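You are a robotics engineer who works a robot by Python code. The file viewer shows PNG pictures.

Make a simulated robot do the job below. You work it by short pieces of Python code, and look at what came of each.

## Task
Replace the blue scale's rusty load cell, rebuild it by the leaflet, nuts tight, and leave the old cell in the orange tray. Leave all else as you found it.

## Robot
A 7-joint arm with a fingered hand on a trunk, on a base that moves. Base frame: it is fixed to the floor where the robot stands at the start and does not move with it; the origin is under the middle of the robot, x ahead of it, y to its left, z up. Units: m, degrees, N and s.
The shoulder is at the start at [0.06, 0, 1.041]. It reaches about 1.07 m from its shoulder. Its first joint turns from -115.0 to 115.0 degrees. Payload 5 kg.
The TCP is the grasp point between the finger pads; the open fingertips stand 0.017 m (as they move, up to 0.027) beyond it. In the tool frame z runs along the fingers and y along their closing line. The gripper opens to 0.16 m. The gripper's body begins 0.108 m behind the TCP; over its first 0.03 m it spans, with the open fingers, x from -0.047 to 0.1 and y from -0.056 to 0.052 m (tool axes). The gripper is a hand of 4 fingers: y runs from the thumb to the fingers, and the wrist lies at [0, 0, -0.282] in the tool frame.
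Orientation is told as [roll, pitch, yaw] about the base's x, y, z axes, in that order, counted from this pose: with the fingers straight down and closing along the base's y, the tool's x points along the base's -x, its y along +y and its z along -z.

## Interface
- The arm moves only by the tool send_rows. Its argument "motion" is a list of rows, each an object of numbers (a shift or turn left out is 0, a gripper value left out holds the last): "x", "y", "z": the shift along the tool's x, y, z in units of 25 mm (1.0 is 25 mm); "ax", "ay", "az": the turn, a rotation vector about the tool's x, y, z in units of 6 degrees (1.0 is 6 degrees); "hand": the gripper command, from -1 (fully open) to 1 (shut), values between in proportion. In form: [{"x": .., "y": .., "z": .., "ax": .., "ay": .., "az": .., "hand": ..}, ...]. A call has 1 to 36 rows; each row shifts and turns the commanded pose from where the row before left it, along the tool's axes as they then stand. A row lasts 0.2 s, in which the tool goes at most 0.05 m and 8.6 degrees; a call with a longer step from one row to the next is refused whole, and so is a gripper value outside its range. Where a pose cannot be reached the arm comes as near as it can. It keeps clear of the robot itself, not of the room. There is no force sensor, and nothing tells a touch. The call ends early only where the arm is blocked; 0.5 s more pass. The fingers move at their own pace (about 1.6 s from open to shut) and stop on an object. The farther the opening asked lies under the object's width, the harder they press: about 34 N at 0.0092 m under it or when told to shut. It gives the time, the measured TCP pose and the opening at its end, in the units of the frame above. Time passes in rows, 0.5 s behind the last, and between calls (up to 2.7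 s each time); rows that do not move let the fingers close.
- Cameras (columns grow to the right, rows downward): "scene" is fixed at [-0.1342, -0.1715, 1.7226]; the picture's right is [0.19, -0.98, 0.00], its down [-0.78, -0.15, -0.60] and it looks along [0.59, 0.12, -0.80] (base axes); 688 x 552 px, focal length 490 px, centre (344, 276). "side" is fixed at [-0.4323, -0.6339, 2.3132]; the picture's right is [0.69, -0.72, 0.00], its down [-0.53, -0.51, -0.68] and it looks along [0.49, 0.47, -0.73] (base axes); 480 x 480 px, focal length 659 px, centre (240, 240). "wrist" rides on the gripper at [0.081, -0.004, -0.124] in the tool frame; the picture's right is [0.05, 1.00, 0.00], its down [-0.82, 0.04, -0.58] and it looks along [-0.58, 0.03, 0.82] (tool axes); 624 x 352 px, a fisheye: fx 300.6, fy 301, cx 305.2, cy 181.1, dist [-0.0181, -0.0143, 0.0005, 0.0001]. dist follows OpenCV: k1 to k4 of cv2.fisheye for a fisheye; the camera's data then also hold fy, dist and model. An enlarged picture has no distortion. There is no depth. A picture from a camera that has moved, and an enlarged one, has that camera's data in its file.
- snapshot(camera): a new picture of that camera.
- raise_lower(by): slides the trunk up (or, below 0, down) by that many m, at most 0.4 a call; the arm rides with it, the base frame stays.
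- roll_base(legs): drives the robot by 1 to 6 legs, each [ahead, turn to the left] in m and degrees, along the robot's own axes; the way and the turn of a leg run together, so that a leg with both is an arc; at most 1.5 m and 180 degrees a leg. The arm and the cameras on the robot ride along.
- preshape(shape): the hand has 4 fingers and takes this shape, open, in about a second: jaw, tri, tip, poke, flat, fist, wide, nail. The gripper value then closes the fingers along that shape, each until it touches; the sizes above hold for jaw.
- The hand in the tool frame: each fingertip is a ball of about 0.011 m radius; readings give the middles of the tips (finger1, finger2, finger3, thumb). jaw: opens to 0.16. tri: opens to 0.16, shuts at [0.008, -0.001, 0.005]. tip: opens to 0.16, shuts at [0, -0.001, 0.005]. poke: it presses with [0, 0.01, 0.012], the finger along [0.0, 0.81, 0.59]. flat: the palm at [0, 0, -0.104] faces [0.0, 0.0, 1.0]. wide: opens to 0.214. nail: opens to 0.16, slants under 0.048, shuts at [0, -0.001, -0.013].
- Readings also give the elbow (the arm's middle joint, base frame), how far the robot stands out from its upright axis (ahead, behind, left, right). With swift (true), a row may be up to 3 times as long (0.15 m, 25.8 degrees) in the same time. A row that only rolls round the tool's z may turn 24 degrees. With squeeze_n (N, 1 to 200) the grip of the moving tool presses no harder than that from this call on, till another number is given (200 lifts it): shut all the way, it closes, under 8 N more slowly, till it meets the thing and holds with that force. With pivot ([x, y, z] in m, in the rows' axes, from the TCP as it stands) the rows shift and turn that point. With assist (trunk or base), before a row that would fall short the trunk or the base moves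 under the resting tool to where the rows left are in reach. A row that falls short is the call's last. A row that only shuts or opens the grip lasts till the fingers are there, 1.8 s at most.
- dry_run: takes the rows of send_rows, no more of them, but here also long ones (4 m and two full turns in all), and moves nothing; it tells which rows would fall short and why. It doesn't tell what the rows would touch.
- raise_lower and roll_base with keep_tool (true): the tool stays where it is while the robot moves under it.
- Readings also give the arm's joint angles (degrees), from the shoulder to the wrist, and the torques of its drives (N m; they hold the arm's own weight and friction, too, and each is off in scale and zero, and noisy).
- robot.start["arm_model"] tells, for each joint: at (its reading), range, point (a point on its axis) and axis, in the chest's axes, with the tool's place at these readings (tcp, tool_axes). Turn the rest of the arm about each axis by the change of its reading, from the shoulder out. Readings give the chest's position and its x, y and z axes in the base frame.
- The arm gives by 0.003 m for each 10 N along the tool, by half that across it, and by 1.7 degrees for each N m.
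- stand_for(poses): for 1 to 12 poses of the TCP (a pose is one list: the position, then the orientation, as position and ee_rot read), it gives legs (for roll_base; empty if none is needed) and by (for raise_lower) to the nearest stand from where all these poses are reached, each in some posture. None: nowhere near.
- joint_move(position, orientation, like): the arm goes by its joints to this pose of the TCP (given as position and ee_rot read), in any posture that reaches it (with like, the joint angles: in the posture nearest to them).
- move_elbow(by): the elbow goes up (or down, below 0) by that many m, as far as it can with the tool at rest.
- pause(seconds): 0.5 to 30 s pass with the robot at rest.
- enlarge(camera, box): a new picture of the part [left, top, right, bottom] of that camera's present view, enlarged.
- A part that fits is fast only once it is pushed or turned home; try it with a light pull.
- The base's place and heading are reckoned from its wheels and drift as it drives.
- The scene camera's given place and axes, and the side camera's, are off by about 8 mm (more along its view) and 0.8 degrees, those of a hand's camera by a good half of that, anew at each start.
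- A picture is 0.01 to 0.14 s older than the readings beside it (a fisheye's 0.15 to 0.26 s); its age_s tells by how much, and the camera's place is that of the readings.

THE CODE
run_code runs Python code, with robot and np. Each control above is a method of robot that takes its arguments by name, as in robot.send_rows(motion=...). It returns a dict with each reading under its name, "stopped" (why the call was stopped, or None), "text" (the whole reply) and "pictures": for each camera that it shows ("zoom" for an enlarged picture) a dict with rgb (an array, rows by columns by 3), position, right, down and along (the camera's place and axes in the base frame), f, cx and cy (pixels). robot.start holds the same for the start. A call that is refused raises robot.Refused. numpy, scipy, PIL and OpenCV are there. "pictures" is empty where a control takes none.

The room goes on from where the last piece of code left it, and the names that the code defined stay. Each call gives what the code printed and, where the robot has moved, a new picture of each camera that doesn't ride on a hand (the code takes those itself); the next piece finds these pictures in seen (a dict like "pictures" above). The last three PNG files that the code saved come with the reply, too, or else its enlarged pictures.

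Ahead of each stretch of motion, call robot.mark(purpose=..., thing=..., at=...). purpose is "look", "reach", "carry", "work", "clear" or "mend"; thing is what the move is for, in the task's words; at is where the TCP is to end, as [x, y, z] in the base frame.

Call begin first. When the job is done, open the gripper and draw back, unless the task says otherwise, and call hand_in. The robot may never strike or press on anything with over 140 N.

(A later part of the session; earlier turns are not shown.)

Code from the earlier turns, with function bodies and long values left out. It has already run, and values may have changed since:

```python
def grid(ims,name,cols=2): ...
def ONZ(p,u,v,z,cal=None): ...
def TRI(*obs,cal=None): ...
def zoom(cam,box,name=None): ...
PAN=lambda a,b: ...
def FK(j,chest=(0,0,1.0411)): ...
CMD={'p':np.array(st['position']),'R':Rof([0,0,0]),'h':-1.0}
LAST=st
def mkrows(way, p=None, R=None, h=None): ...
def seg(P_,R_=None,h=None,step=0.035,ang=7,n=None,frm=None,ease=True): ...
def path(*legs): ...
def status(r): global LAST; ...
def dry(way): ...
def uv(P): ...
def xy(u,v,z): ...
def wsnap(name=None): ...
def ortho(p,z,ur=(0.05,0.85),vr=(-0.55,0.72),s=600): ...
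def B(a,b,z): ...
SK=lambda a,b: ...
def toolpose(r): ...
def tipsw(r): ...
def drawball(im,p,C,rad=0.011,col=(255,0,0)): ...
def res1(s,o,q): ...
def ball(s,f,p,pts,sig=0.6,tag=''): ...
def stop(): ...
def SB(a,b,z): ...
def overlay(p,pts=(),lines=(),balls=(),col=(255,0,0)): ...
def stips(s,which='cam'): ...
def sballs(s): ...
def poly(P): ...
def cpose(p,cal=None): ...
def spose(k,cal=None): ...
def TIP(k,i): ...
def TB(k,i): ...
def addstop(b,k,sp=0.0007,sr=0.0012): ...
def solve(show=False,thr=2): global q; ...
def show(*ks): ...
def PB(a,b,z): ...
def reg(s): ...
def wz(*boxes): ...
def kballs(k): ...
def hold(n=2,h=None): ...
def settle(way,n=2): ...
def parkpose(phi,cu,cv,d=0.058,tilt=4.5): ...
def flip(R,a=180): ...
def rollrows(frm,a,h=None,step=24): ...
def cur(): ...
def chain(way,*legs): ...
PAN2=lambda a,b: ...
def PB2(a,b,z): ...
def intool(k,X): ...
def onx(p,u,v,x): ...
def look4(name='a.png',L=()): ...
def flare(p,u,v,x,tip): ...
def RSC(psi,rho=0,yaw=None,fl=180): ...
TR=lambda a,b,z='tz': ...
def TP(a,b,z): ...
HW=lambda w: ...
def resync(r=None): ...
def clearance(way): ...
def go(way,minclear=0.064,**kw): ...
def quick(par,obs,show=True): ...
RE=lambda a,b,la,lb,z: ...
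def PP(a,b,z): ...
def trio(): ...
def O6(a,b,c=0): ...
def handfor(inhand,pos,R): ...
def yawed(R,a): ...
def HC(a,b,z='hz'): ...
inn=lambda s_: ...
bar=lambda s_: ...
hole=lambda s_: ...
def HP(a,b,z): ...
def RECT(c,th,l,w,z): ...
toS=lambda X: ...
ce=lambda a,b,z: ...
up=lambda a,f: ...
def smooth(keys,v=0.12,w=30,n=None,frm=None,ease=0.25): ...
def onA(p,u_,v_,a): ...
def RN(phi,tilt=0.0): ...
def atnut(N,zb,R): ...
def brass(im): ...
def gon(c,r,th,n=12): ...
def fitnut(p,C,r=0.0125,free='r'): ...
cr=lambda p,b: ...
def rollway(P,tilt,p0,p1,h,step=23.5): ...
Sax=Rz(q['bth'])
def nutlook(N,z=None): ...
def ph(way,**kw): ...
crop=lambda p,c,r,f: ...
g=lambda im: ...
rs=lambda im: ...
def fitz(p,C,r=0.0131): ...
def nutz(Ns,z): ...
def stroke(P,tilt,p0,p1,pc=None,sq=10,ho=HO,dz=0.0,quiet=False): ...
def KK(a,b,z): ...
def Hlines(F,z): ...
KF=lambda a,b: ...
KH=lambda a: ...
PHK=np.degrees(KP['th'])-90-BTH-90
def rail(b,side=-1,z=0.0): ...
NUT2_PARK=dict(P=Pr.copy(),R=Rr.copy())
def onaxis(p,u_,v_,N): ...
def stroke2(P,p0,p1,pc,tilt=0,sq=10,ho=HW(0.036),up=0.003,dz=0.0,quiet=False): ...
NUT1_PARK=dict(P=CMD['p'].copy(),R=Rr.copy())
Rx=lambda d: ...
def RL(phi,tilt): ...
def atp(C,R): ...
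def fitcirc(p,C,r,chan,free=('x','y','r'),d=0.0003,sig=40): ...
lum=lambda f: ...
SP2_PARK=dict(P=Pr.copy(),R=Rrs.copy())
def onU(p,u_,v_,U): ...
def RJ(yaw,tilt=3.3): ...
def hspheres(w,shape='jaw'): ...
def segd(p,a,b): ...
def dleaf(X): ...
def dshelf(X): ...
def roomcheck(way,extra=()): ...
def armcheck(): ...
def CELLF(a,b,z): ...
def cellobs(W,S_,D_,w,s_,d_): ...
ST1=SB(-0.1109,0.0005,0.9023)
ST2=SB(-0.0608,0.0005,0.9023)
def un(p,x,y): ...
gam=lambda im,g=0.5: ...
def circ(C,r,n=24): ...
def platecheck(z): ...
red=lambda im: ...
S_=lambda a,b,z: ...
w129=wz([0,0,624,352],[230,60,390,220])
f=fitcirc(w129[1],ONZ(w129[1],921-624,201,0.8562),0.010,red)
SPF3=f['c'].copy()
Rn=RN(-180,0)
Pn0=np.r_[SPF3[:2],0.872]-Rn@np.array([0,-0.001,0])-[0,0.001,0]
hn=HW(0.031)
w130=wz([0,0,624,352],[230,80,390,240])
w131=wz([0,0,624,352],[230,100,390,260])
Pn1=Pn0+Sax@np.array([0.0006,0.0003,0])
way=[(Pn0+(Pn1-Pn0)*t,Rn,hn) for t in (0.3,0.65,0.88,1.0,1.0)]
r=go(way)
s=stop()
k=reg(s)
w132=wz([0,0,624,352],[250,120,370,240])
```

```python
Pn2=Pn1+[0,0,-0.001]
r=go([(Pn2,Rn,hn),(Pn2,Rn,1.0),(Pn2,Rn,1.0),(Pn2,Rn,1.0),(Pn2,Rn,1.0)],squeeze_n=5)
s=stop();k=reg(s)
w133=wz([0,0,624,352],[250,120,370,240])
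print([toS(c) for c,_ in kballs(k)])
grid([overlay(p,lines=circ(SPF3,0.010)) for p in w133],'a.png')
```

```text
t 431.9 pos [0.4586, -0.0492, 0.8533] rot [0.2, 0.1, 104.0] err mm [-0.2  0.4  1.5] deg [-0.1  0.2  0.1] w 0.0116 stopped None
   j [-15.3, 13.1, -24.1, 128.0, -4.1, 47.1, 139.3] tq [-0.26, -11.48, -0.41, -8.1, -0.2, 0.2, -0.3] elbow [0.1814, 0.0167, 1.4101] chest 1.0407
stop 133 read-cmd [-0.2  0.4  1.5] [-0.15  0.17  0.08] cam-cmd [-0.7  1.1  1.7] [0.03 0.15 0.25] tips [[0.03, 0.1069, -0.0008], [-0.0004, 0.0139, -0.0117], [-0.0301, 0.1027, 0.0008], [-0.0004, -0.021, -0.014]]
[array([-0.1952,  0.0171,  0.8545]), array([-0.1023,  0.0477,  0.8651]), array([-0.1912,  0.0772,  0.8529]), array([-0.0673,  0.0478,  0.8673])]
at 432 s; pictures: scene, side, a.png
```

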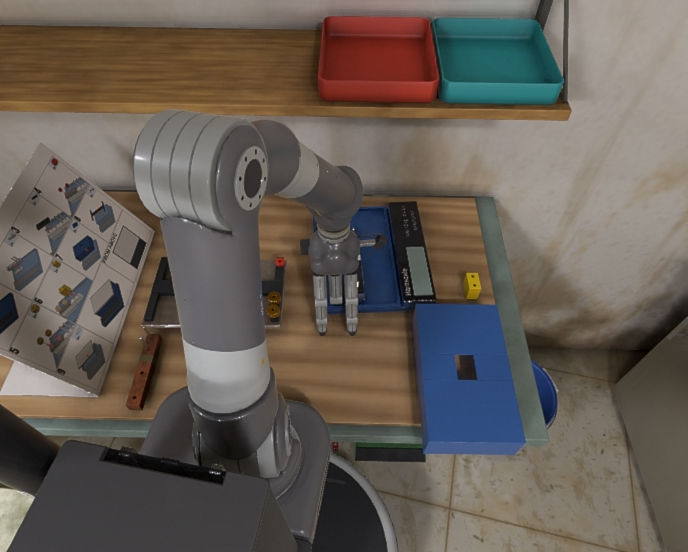

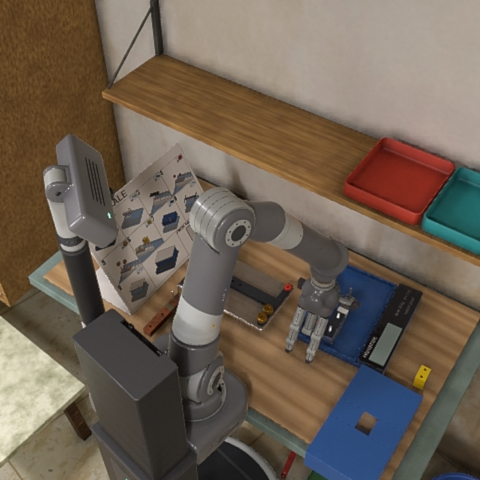

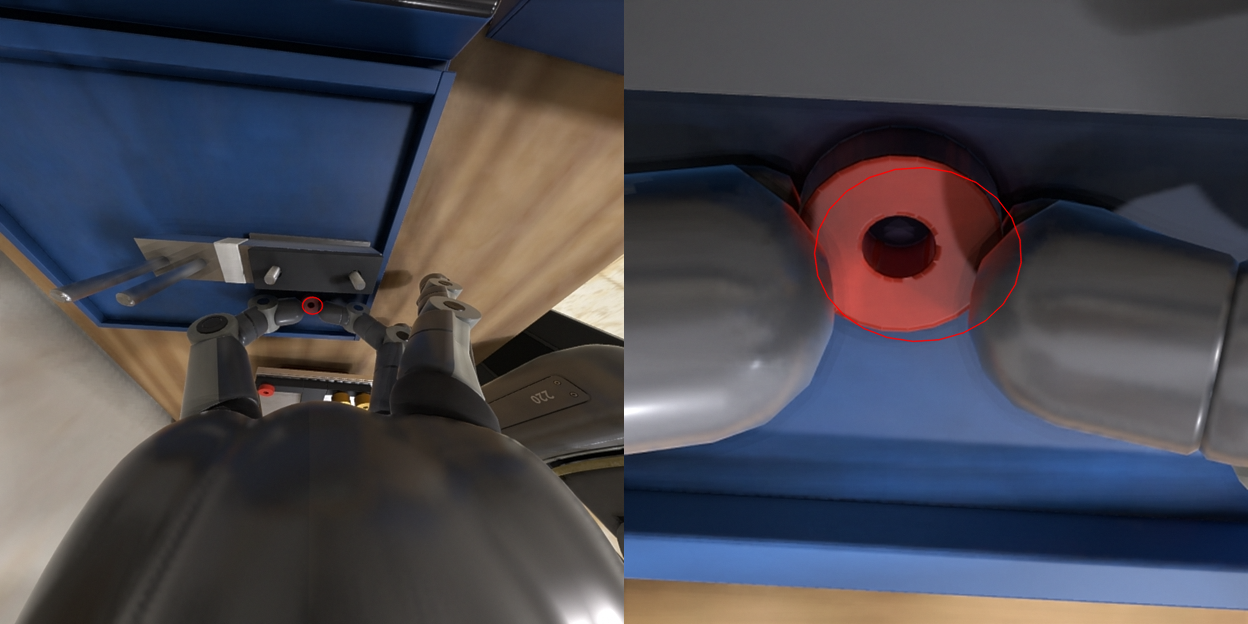

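```python
r=go([(Pn2+[0,0,0.008],Rn,1.0),(Pn2+[0,0,0.016],Rn,1.0)])
s=stop();k=reg(s)
w134=wz([0,0,624,352],[250,120,370,240])
print([toS(c) for c,_ in kballs(k)])
grid([overlay(p) for p in w134],'a.png')
```

```text
t 432.7 pos [0.4585, -0.0494, 0.8684] rot [0.2, 0.0, 103.9] err mm [-0.3  0.2  0.6] deg [-0.   0.2 -0. ] w 0.0109 stopped None
   j [-15.8, 11.4, -24.5, 127.3, -6.1, 49.7, 139.7] tq [-0.41, -11.53, 0.0, -9.35, -0.24, 0.24, -0.35] elbow [0.1739, 0.0166, 1.4136] chest 1.0407
stop 134 read-cmd [-0.3  0.2  0.6] [-0.05  0.19 -0.02] cam-cmd [-0.5  0.6 -0.5] [0.02 0.13 0.18] tips [[0.0297, 0.101, 0.0016], [-0.0004, 0.0139, -0.0117], [-0.0298, 0.1001, 0.0028], [-0.0001, -0.0212, -0.0132]]
[array([-0.1894,  0.0172,  0.8665]), array([-0.1023,  0.0474,  0.8796]), array([-0.1885,  0.0767,  0.8653]), array([-0.0672,  0.0471,  0.881 ])]
at 433 s; pictures: scene, side, a.png
```

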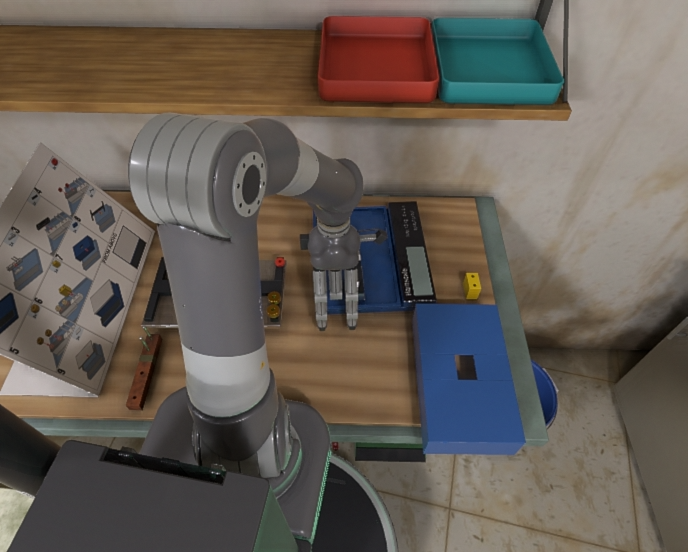

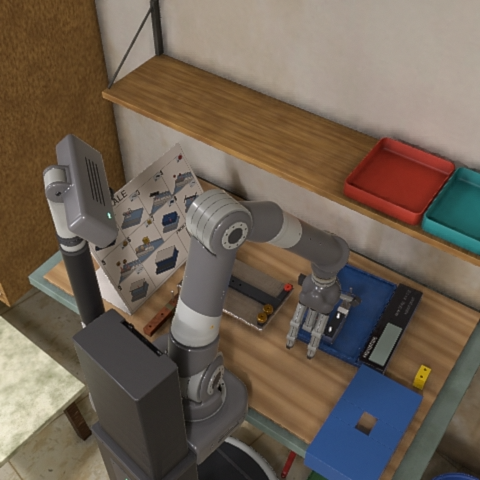

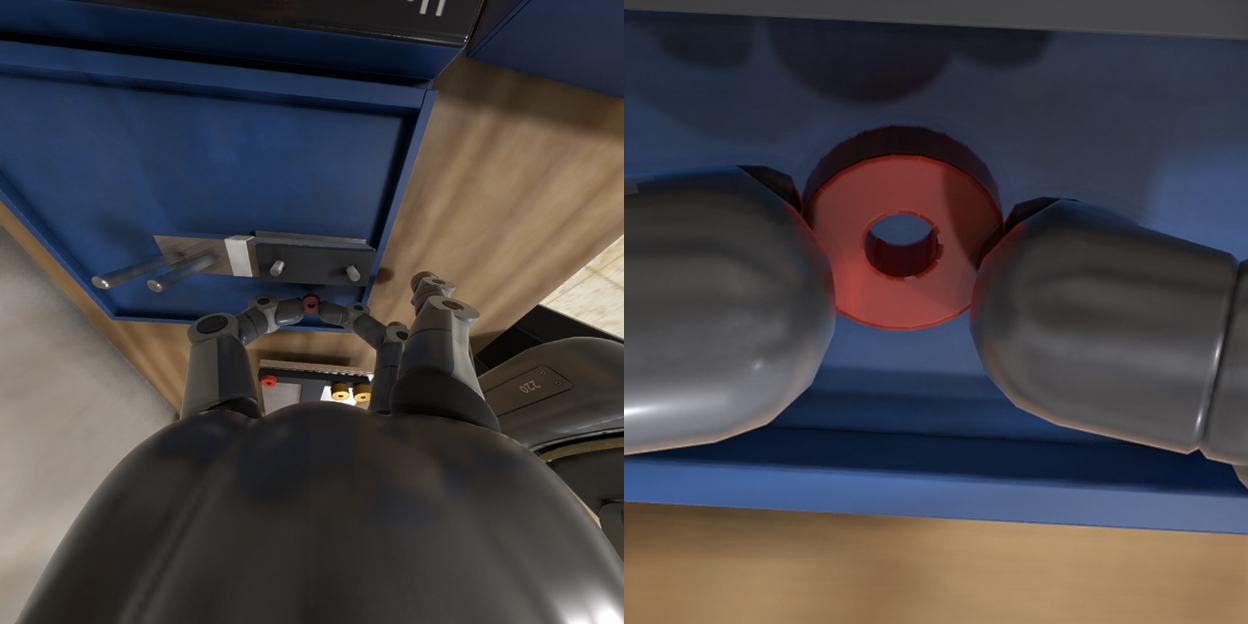

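```python
C=ONZ(w133[1],903-624,243,0.8562)
f=fitcirc(w133[1],C,0.0037,lambda im:-im[...,0],free=('x','y','r'),d=0.0002); print(toS(C),toS(f['c']),f['r'],f['score'])
SH=intool('s133',C); print(SH)
SHpx=(903-624,243)
R90=RN(-90,0)
Ps=np.r_[ST1[:2],0.9023+0.0062+0.005]-R90@SH
robot.mark(purpose='carry',thing='red spacer',at=[float(x) for x in Ps-[0,0,0.018]])
P0=CMD['p'].copy()
keys=[(P0+[0,0,0.03],Rn,1.0),(P0+Sax@np.array([-0.004,-0.006,0.047]),RN(-168,0),1.0),(np.r_[(0.4*P0+0.6*Ps)[:2],0.917],RN(-130,0),1.0),(Ps,R90,1.0)]
way=settle(smooth(keys,v=0.06,w=34),1)
print(len(way),clearance(way),toS(Ps))
for P_,R_,_ in way[::2]: print(toS(P_+R_@SH))
r=go(way)
s=stop();k=reg(s)
def spcheck(ST,z,box=[250,120,370,240]):
    w=wz(box)[0]
    zs=[zoom('scene',[335,250,385,300]),zoom('side',[315,295,355,335])]
    L=circ(np.r_[ST[:2],z],0.0037)+circ(np.r_[ST[:2],z],0.010)+circ(ST,0.002)
    grid([overlay(p,lines=L) for p in zs+[w]],'a.png'); return zs+[w]
p135=spcheck(ST1,0.9135)
```

```text
[-0.0859  0.0456  0.8562] [-0.0857  0.0462  0.8562] 0.0036051470247793 0.9312742212209534
[ 0.00176222 -0.00242478 -0.00280679]
22 0.09069730287739197 [-0.1127 -0.0019  0.9107]
[-0.0857  0.0448  0.8719]
[-0.0857  0.0448  0.8817]
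[-0.0857  0.0448  0.8994]
[-0.0896  0.0389  0.9177]
[-0.0934  0.0315  0.919 ]
[-0.0972  0.0235  0.9197]
[-0.1009  0.0165  0.9197]
[-0.1047  0.0101  0.9185]
[-0.1081  0.0047  0.9161]
[-0.1102  0.0015  0.9142]
[-1.109e-01  5.000e-04  9.135e-01]
t 437.4 pos [0.4469, -0.1024, 0.9108] rot [0.1, 0.1, -166.5] err mm [0.3 0.2 0.1] deg [-0.1 -0.1 -0.4] w 0.0106 stopped None
   j [-5.6, 6.1, -21.2, 125.6, -12.3, 56.8, 43.9] tq [-0.62, -10.84, 0.28, -10.13, -0.23, 0.02, -0.28] elbow [0.1369, -0.006, 1.4245] chest 1.0407
stop 135 read-cmd [0.3 0.2 0.1] [-0.07 -0.12 -0.42] cam-cmd [-0.3  1.6 -0.4] [-0.1  -0.11 -0.17] tips [[0.0301, 0.1068, -0.002], [0.0001, 0.0154, -0.0114], [-0.0309, 0.1069, -0.0024], [-0.0002, -0.0212, -0.0137]]
at 437 s; pictures: scene, side, a.png
```

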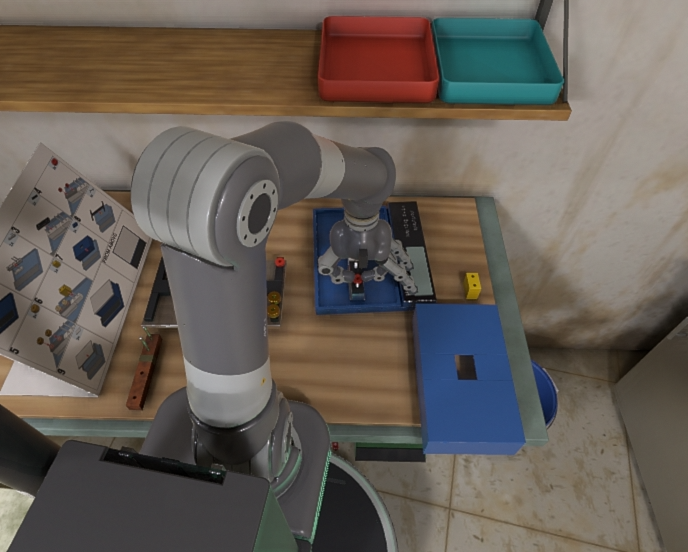

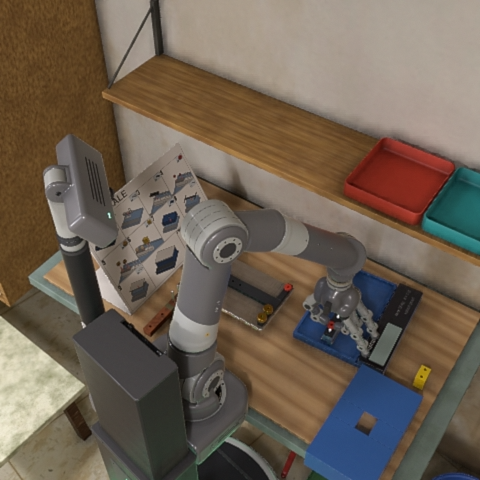

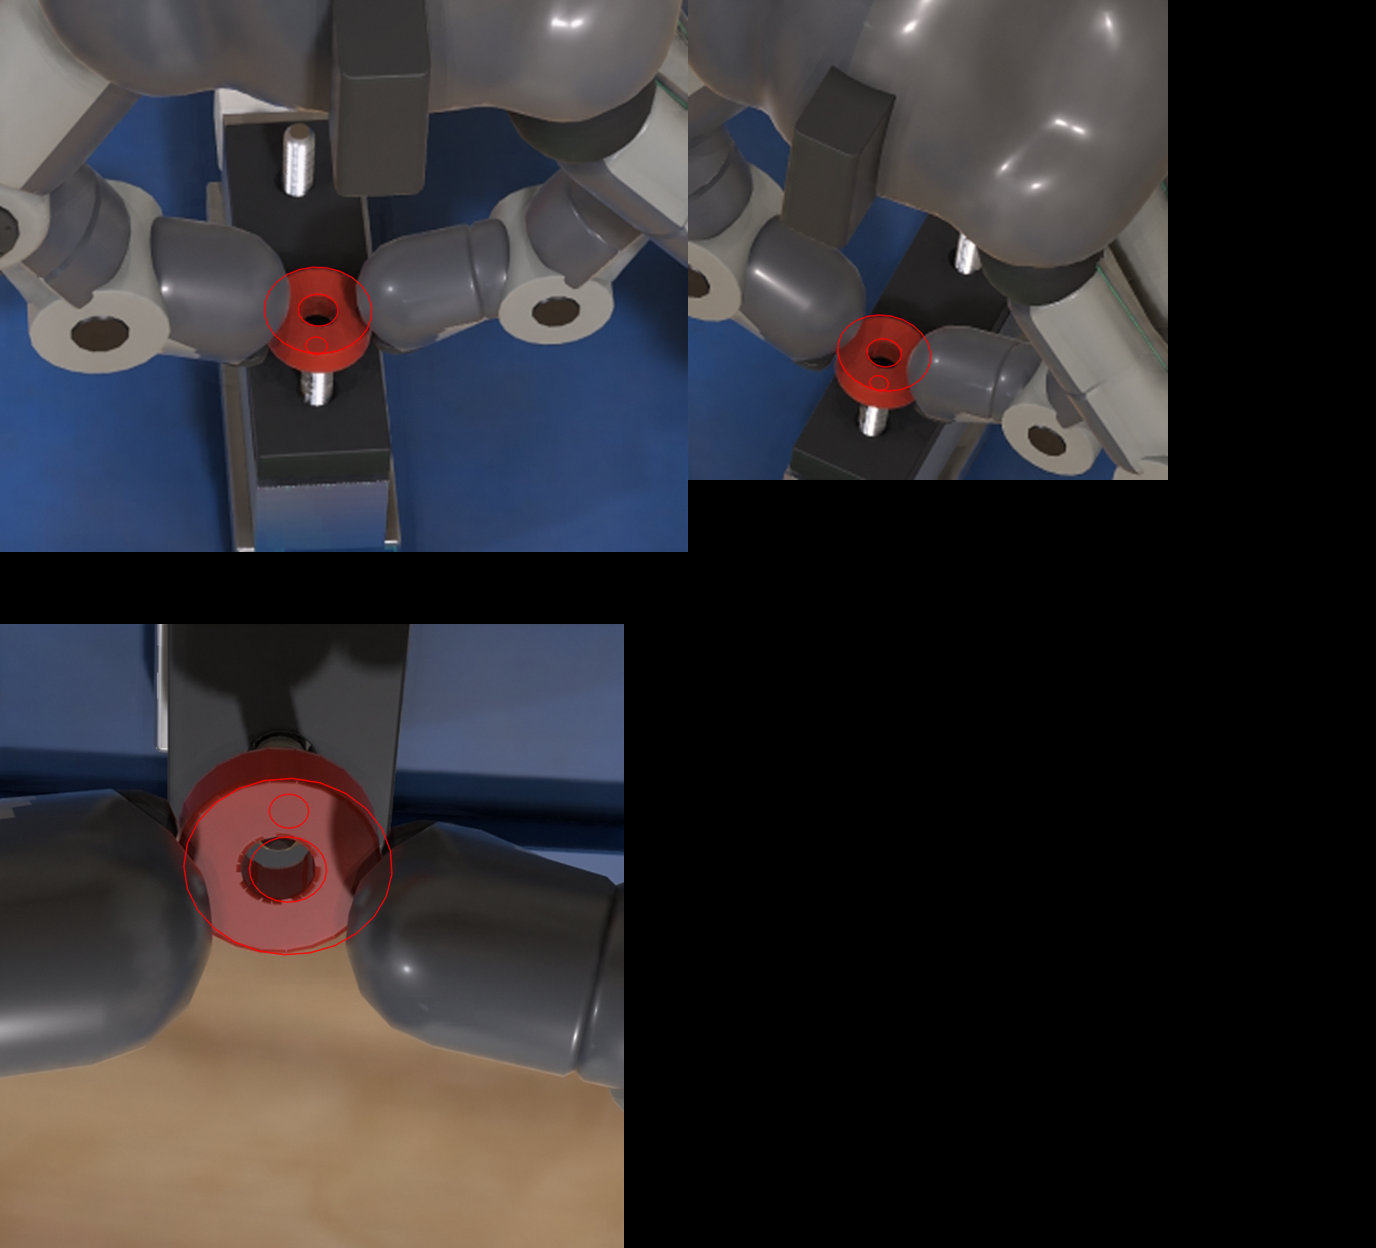

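```python
r=go(settle([(Ps-[0,0,z],R90,1.0) for z in (0.002,0.004,0.006,0.009,0.012)],1))
s=stop();k=reg(s)
p136=spcheck(ST1,0.9015)
```

```text
t 438.9 pos [0.4464, -0.1016, 0.8995] rot [0.1, 0.1, -166.0] err mm [-0.2  1.   0.8] deg [-0.1 -0.1  0.1] w 0.0106 stopped None
   j [-5.4, 7.3, -21.1, 126.2, -11.1, 54.8, 43.6] tq [0.1, -11.01, 0.52, -9.88, -0.2, 0.08, -0.34] elbow [0.1464, -0.0089, 1.4202] chest 1.0407
stop 136 read-cmd [-0.2  1.   0.8] [-0.07 -0.12  0.08] cam-cmd [0.  1.5 0.9] [-0.11  0.08  0.21] tips [[0.03, 0.1105, -0.0037], [0.0001, 0.0154, -0.0114], [-0.0301, 0.1104, -0.0039], [0.0004, -0.0201, -0.0137]]
at 439 s; pictures: scene, side, a.png
```

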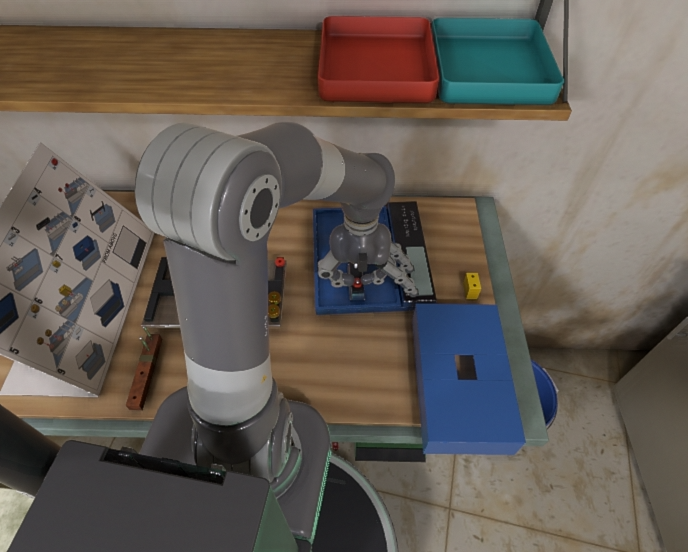

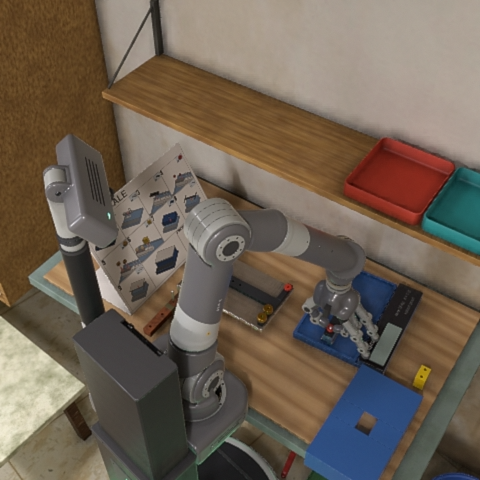

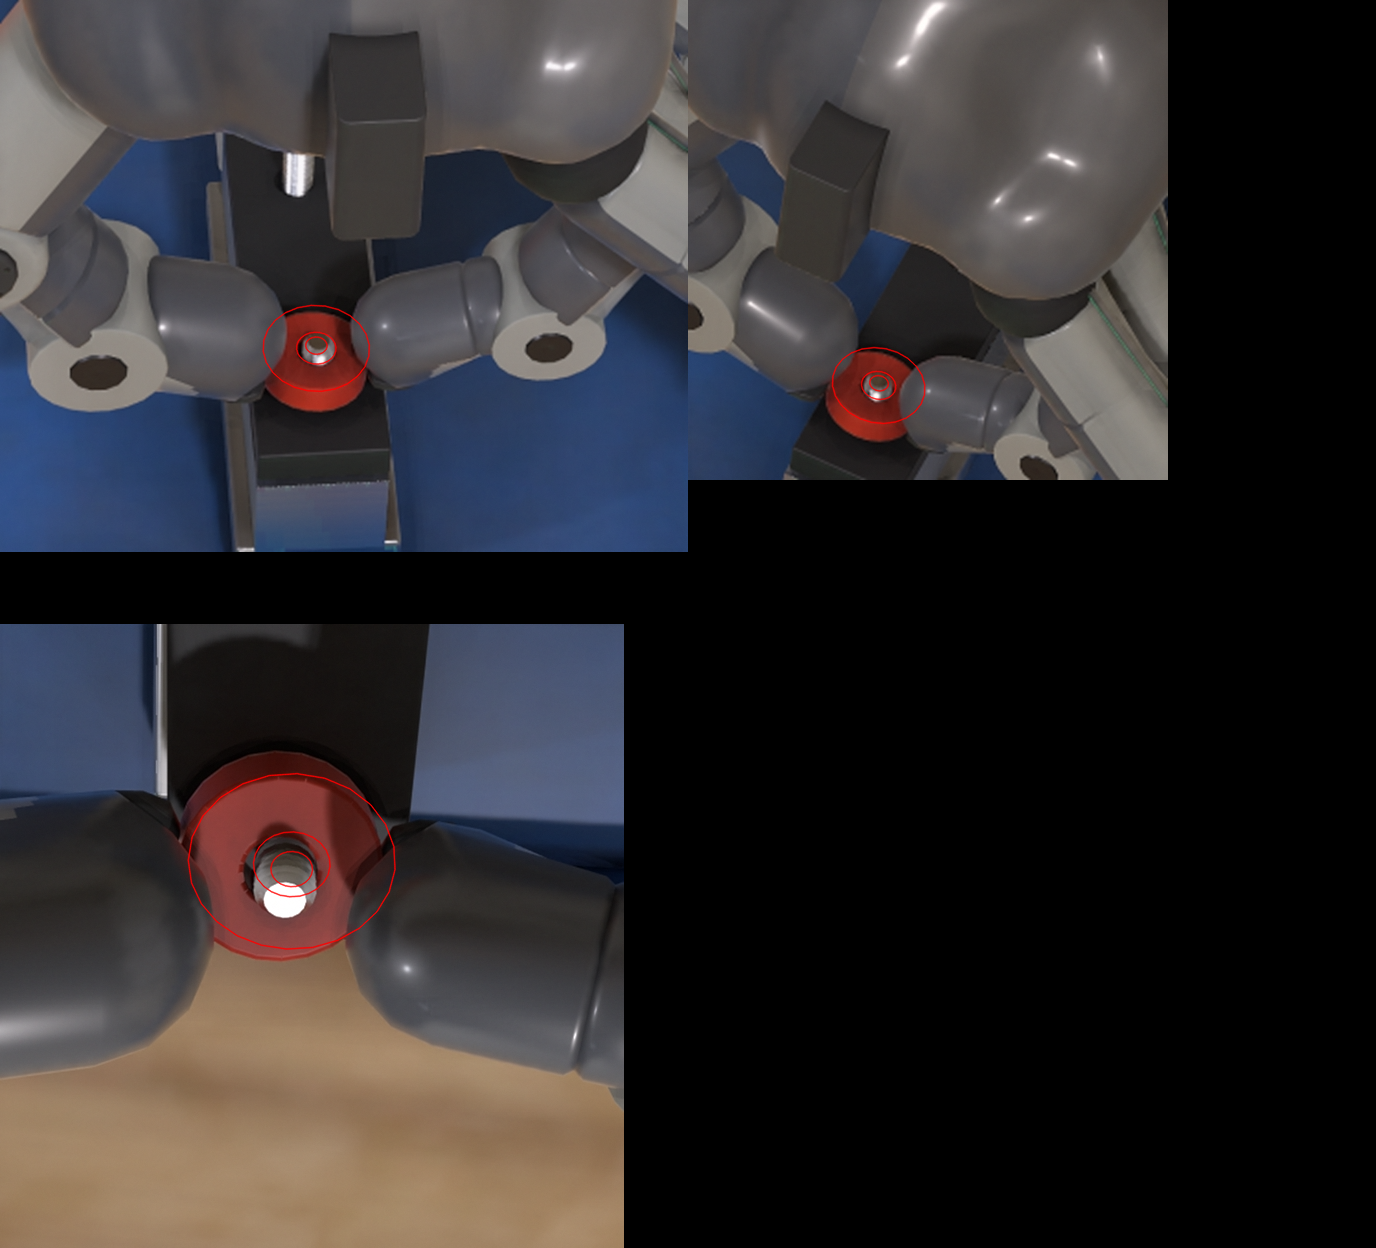

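```python
Pe=Ps-[0,0,0.0172]
r=go([(Ps-[0,0,0.015],R90,1.0),(Pe,R90,1.0),(Pe,R90,1.0)],quiet=True)
Pu=Pe+Sax@np.array([0,0.004,0.032])
robot.mark(purpose='clear',thing='red spacer',at=[float(x) for x in Pu])
r=go([(Pe,R90,HW(0.034)),(Pe,R90,HW(0.034)),(Pe+[0,0,0.006],R90,HW(0.05)),(Pe+[0,0,0.018],R90,HW(0.08)),(Pu,R90,HW(0.12))],squeeze_n=10)
r=robot.preshape(shape='tip'); CMD['h']=-1; status(r)
s=stop();k=reg(s)
w137=wz([0,0,624,352])
z137=[zoom('scene',[330,240,390,315]),zoom('scene',[255,245,305,325]),zoom('side',[250,270,310,330])]
print(SP2_PARK,NUT1_PARK,NUT2_PARK,PHK)
L=circ(rail(-0.066,z=0.0062),0.010)+circ(rail(0.036,z=0.0145),0.013)+circ(rail(0.068,z=0.0145),0.013)+circ(np.r_[ST1[:2],0.894],0.010)
grid([overlay(p,lines=L) for p in z137+w137],'a.png')
```

```text
t 442.1 pos [0.4463, -0.098, 0.9248] rot [0.2, 0.1, -166.0] err mm [ 0.6  0.7 -0.7] deg [-0.2 -0.1  0.1] w 0.1161 stopped None
   j [-6.0, 4.3, -20.9, 125.0, -14.1, 59.4, 44.1] tq [-0.16, -10.4, 0.58, -10.48, -0.33, 0.08, -0.33] elbow [0.1278, -0.0077, 1.422] chest 1.0407
t 443.0 pos [0.4461, -0.098, 0.925] rot [0.1, 0.1, -166.0] err mm [ 0.4  0.7 -0.5] deg [-0.1 -0.1  0.1] w 0.1592 stopped None
   j [-6.0, 4.3, -20.9, 124.9, -14.1, 59.6, 44.1] tq [-0.32, -10.57, 0.23, -10.14, -0.21, 0.02, -0.36] elbow [0.1278, -0.0077, 1.422] chest 1.0407
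stop 137 read-cmd [ 0.4  0.7 -0.5] [-0.07 -0.12  0.08] cam-cmd [-0.1  1.4 -0.1] [-0.08  0.03  0.27] tips [[0.03, 0.1253, -0.0154], [0.0005, 0.0896, 0.0062], [-0.0307, 0.123, -0.0131], [0.0003, -0.0899, 0.0049]]
{'P': array([0.48317681, 0.07716895, 0.89412711]), 'R': array([[ 0.98069969,  0.17524865,  0.08669499],
       [ 0.17909199, -0.98307162, -0.03868145],
       [ 0.07844852,  0.05346127, -0.99548366]])} {'P': array([0.35287392, 0.0537136 , 0.89631079]), 'R': array([[ 9.83702950e-01,  1.79595066e-01,  8.60922543e-03],
       [ 1.79589461e-01, -9.83740612e-01,  1.42606426e-03],
       [ 8.72535880e-03,  1.43302532e-04, -9.99961923e-01]])} {'P': array([0.38454097, 0.06010479, 0.89131332]), 'R': array([[ 9.83702950e-01,  1.79595066e-01,  8.60922543e-03],
       [ 1.79589461e-01, -9.83740612e-01,  1.42606426e-03],
       [ 8.72535880e-03,  1.43302532e-04, -9.99961923e-01]]), 'c': array([0.38322315, 0.0624811 , 0.89457742])} -93.56894987885633
at 443 s; pictures: scene, side, a.png
```

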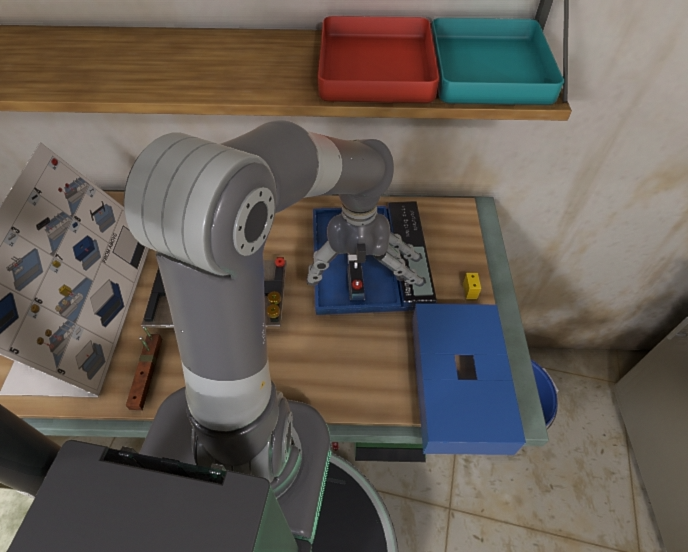

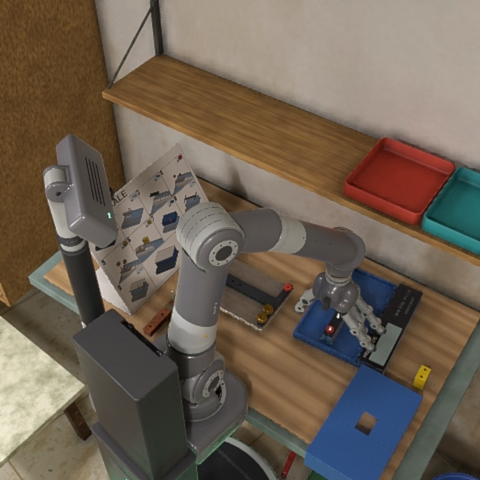

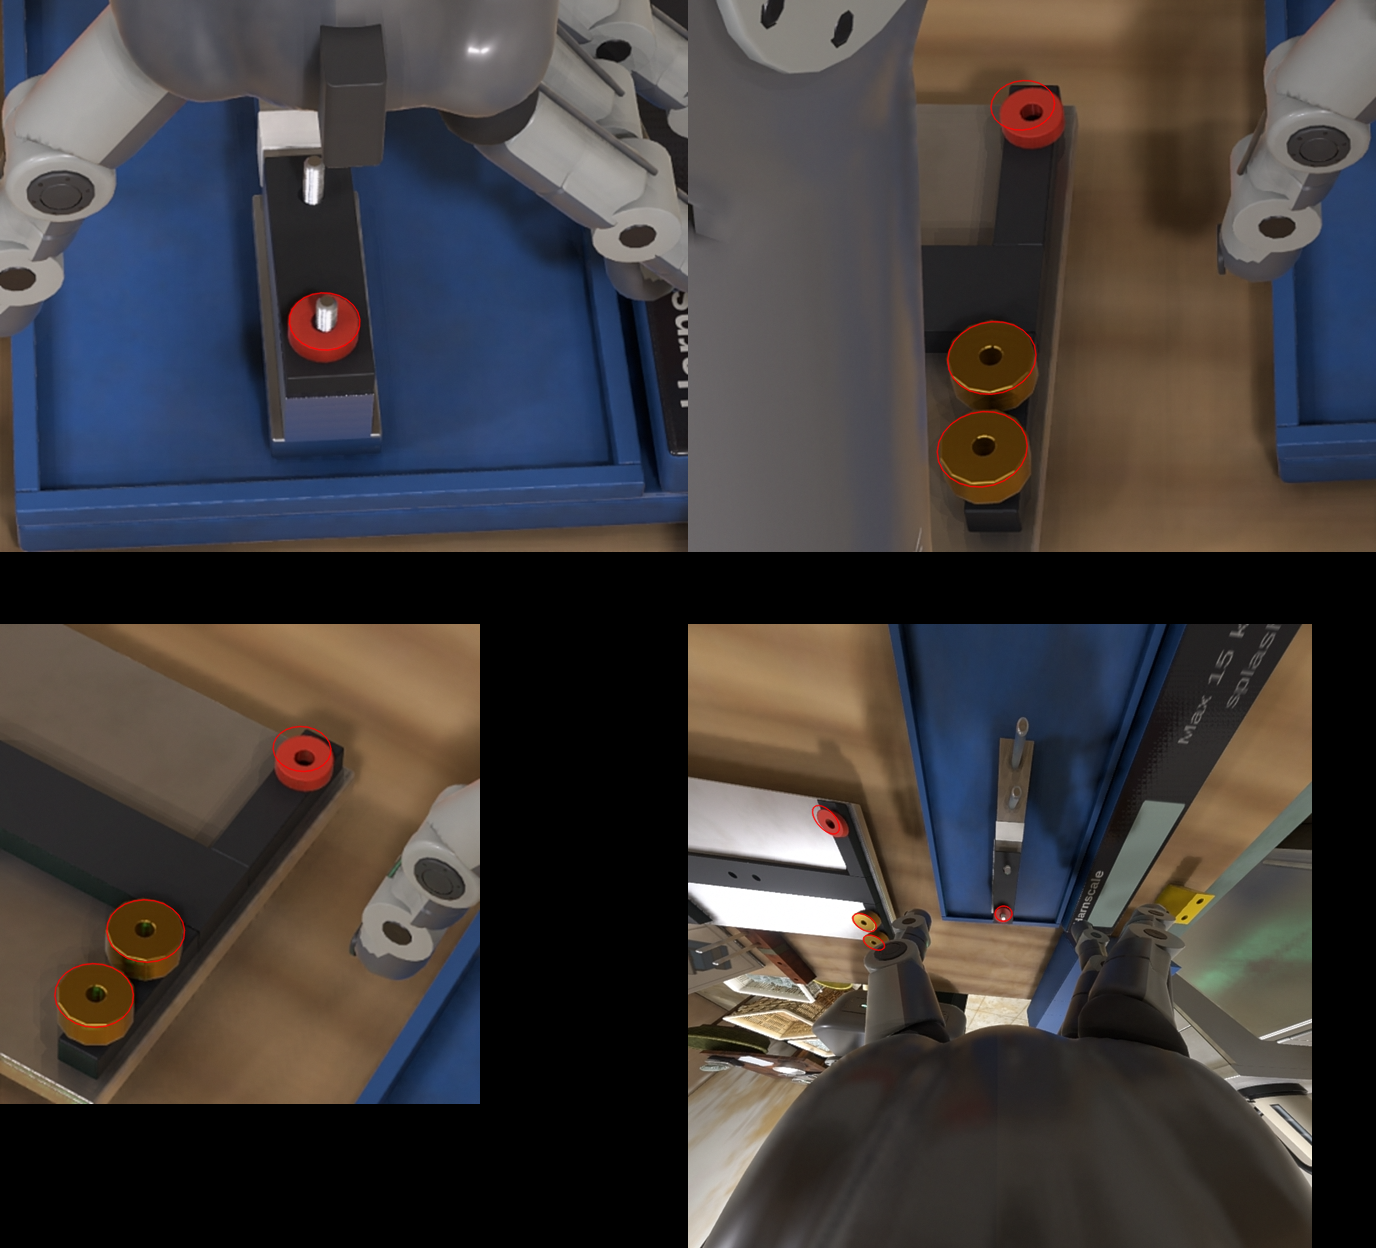

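```python
X,e=TRI((z137[1],343,112),(z137[2],304,133)); print(X,e,ONZ(z137[1],343,112,0.8867),ONZ(z137[2],304,133,0.8867))
S2=np.r_[((ONZ(z137[1],343,112,0.8867)+ONZ(z137[2],304,133,0.8867))/2)[:2],0.8867]
for nm,a_,b_ in(('n2',(302,355),(145,305)),('n1',(295,445),(95,370))):
    print(nm,TRI((z137[1],*a_),(z137[2],*b_)),ONZ(z137[1],*a_,0.8955),ONZ(z137[2],*b_,0.8955))
Rs=RL(PHK,4.5)
Pq=atp(np.r_[S2[:2],0.8853],Rs)
robot.mark(purpose='reach',thing='red spacer',at=[float(x) for x in Pq])
P0=CMD['p'].copy(); hs=HW(0.036)
keys=[(P0+[0.004,0.06,0.002],RL(-91,2.5),HW(0.07)),(Pq+[-0.006,-0.02,0.028],Rs,hs),(Pq+[0,-0.001,0.005],Rs,hs)]
way=settle(smooth(keys,v=0.12),1)
print(len(way),clearance(way))
for P_,R_,h_ in way: print(np.round(uv(P_),3),round((1-h_)*0.08,3))
```

```text
[0.47980698 0.07604939 0.88831719] [array([-0. , -0.2]), array([-0. ,  0.2])] [0.48095805 0.07650633 0.8867    ] [0.48090176 0.07689029 0.8867    ]
n2 (array([0.38319394, 0.06206517, 0.89533242]), [array([0.1, 0.6]), array([ 0.2, -0.5])]) [0.38330201 0.06209466 0.8955    ] [0.38288904 0.06188383 0.8955    ]
n1 (array([0.35153289, 0.05538165, 0.89629246]), [array([0. , 1.1]), array([ 0.4, -0.9])]) [0.35237229 0.05571326 0.8955    ] [0.35161839 0.05562052 0.8955    ]
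12 0.07607153933823636
[ 0.424 -0.166  0.926] 0.154
[ 0.427 -0.154  0.927] 0.135
[ 0.431 -0.134  0.927] 0.104
[ 0.437 -0.112  0.927] 0.07
[ 0.445 -0.089  0.927] 0.062
[ 0.455 -0.067  0.926] 0.054
[ 0.465 -0.046  0.923] 0.046
[ 0.475 -0.027  0.92 ] 0.038
[ 0.482 -0.014  0.911] 0.036
[ 0.485 -0.007  0.899] 0.036
[ 0.486 -0.005  0.895] 0.036
[ 0.486 -0.005  0.895] 0.036
at 443 s; pictures: none, as the robot has not moved
```

```python
r=go(way,squeeze_n=12)
s=stop();k=reg(s)
w138=wz([0,0,624,352],[250,110,370,230])
f=fitcirc(w138[1],S2,0.010,red); print(f['c'],f['r'],f['score'],np.round(intool(k,f['c'])*1000,1))
grid([overlay(p,lines=f['L']) for p in w138],'a.png')
```

```text
t 445.9 pos [0.4791, 0.0762, 0.8954] rot [3.3, 4.4, -169.6] err mm [-1.6  1.3  0.1] deg [-0.2  0.1  0. ] w 0.0413 stopped None
   j [-20.3, 8.1, -8.2, 125.7, -16.3, 49.0, 81.5] tq [0.13, -12.86, 0.52, -9.61, -0.26, -0.12, -0.35] elbow [0.1472, 0.0261, 1.4183] chest 1.0407
stop 138 read-cmd [-1.6  1.3  0.1] [-0.24  0.06  0.03] cam-cmd [-0.8  0.1 -0.4] [-0.33  0.08  0.22] tips [[0.0299, 0.1236, -0.0144], [0.0004, 0.025, 0.005], [-0.03, 0.1218, -0.0119], [0.0, -0.0365, 0.004]]
[0.48223099 0.07647619 0.8867    ] 0.009936481300820602 0.8933900811524234 [ 2.2 -0.8  8.6]
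at 446 s; pictures: scene, side, a.png
```

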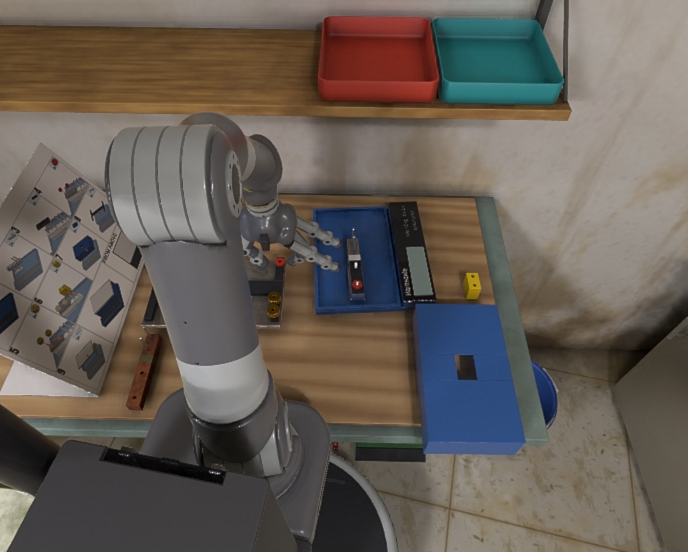

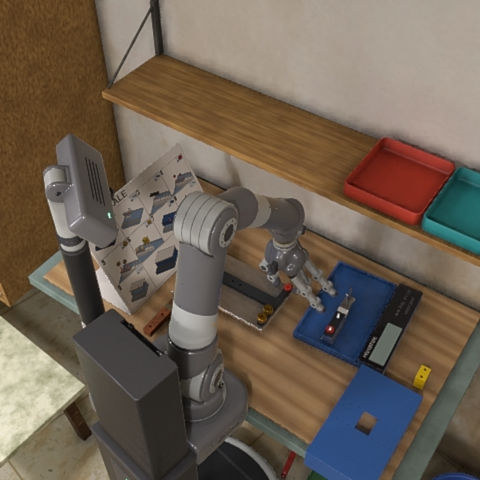

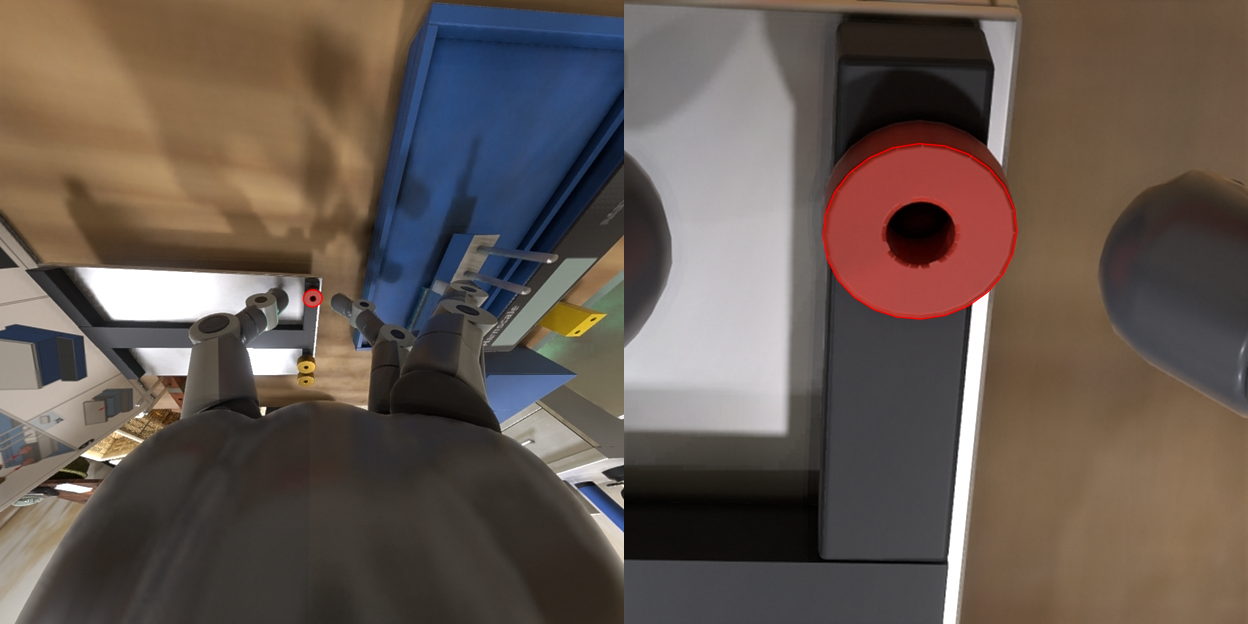

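```python
Pq2=CMD['p']+Rs[:,0]*0.0021+Rs[:,1]*0.0004; Pq2[2]=Pq[2]
r=go([(Pq2+[0,0,0.002],Rs,hs),(Pq2,Rs,hs),(Pq2,Rs,HW(0.028))],squeeze_n=8)
s=stop();k=reg(s)
w139=wz([250,110,370,230])
f=fitcirc(w139[0],S2,0.010,red); print(f['c'],f['r'],f['score'],np.round(intool(k,f['c'])*1000,1),[np.round(c,4) for c,_ in kballs(k)])
grid([overlay(p,lines=f['L']) for p in w139],'a.png')
```

```text
t 447.7 pos [0.4817, 0.0765, 0.8894] rot [3.3, 4.4, -169.6] err mm [-1.1  1.6 -0.9] deg [-0.2  0.1  0. ] w 0.0269 stopped None
   j [-20.2, 8.9, -8.2, 125.5, -15.9, 48.2, 81.5] tq [-0.54, -11.9, 0.76, -9.26, -0.24, 0.07, -0.36] elbow [0.1546, 0.0283, 1.4165] chest 1.0407
stop 139 read-cmd [-1.1  1.6 -0.9] [-0.24  0.06  0.03] cam-cmd [-1.6  2.1  0. ] [-0.18  0.12  0.19] tips [[0.0298, 0.1211, -0.0116], [-0.0003, 0.0213, 0.006], [-0.0292, 0.1219, -0.0125], [0.0004, -0.0231, 0.0032]]
[0.48067907 0.07940979 0.8867    ] 0.009940381284887619 0.754478981489069 [-0.5 -2.9  3. ] [array([ 0.5312, -0.0363,  0.9106]), array([0.4855, 0.0555, 0.8851]), array([ 0.4734, -0.0478,  0.907 ]), array([0.478 , 0.0994, 0.8854])]
at 448 s; pictures: scene, side, a.png
```

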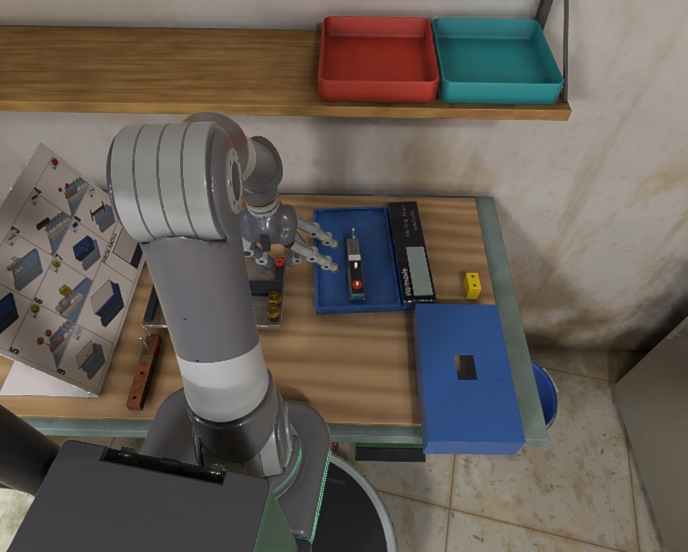

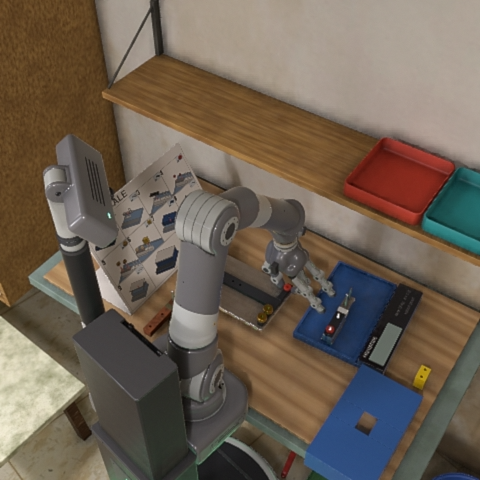

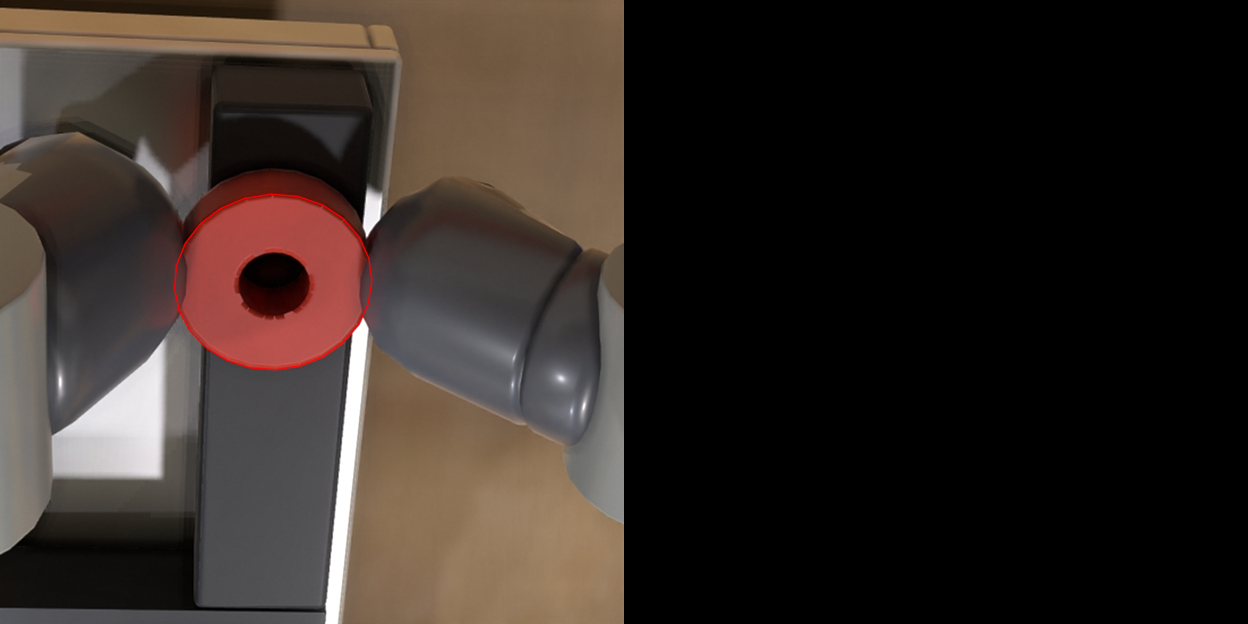

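```python
r=go([(Pq2,Rs,1.0),(Pq2,Rs,1.0),(Pq2,Rs,1.0)],squeeze_n=8)
s=stop();k=reg(s)
w140=wz([250,110,370,230])
f=fitcirc(w140[0],S2,0.010,red); print(f['c'],f['r'],f['score'],np.round(intool(k,f['c'])*1000,1))
SH2=intool(k,f['c'])
if LAST['gripper_width']>0.014:
    robot.mark(purpose='carry',thing='red spacer',at=[float(ST2[0]),float(ST2[1]),0.9])
    r=go([(Pq2+[0,0,0.004],Rs,1.0),(Pq2+[-0.002,0,0.012],Rs,1.0)])
    s=stop();k=reg(s)
    w140+=wz([250,110,370,230])
grid([overlay(p) for p in w140],'a.png')
```

```text
t 449.6 pos [0.4819, 0.0774, 0.8891] rot [3.2, 4.4, -169.6] err mm [-0.9  2.5 -1.2] deg [-0.1  0.1  0. ] w 0.0159 stopped None
   j [-20.2, 8.9, -8.2, 125.5, -15.7, 48.2, 81.4] tq [0.05, -11.4, 0.14, -8.65, -0.53, -0.05, -0.35] elbow [0.1546, 0.0283, 1.4165] chest 1.0407
stop 140 read-cmd [-0.9  2.5 -1.2] [-0.14  0.08  0.04] cam-cmd [-1.1  2.8  0.2] [-0.06  0.09  0.32] tips [[0.0298, 0.1043, 0.0013], [-0.0005, 0.0183, 0.0054], [-0.0299, 0.1024, 0.0013], [0.0001, -0.0192, 0.0037]]
[0.48198213 0.07723689 0.8867    ] 0.009932425550868347 0.6276279524118114 [-0.1  0.1  3.1]
t 450.4 pos [0.48, 0.0756, 0.9014] rot [3.3, 4.5, -169.6] err mm [-0.8  0.7 -0.9] deg [-0.2 -0.   0. ] w 0.0155 stopped None
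   j [-20.3, 7.5, -8.2, 125.3, -16.6, 50.1, 81.0] tq [-0.65, -11.64, 0.55, -10.22, -0.38, -0.01, -0.36] elbow [0.1473, 0.0264, 1.4204] chest 1.0407
stop 141 read-cmd [-0.8  0.7 -0.9] [-0.22 -0.04  0.03] cam-cmd [-1.1  0.2 -1.2] [-0.26  0.05  0.28] tips [[0.0304, 0.0958, 0.0043], [-0.0005, 0.0183, 0.0054], [-0.0302, 0.0979, 0.0036], [0.0001, -0.0192, 0.0037]]
at 450 s; pictures: scene, side, a.png
```

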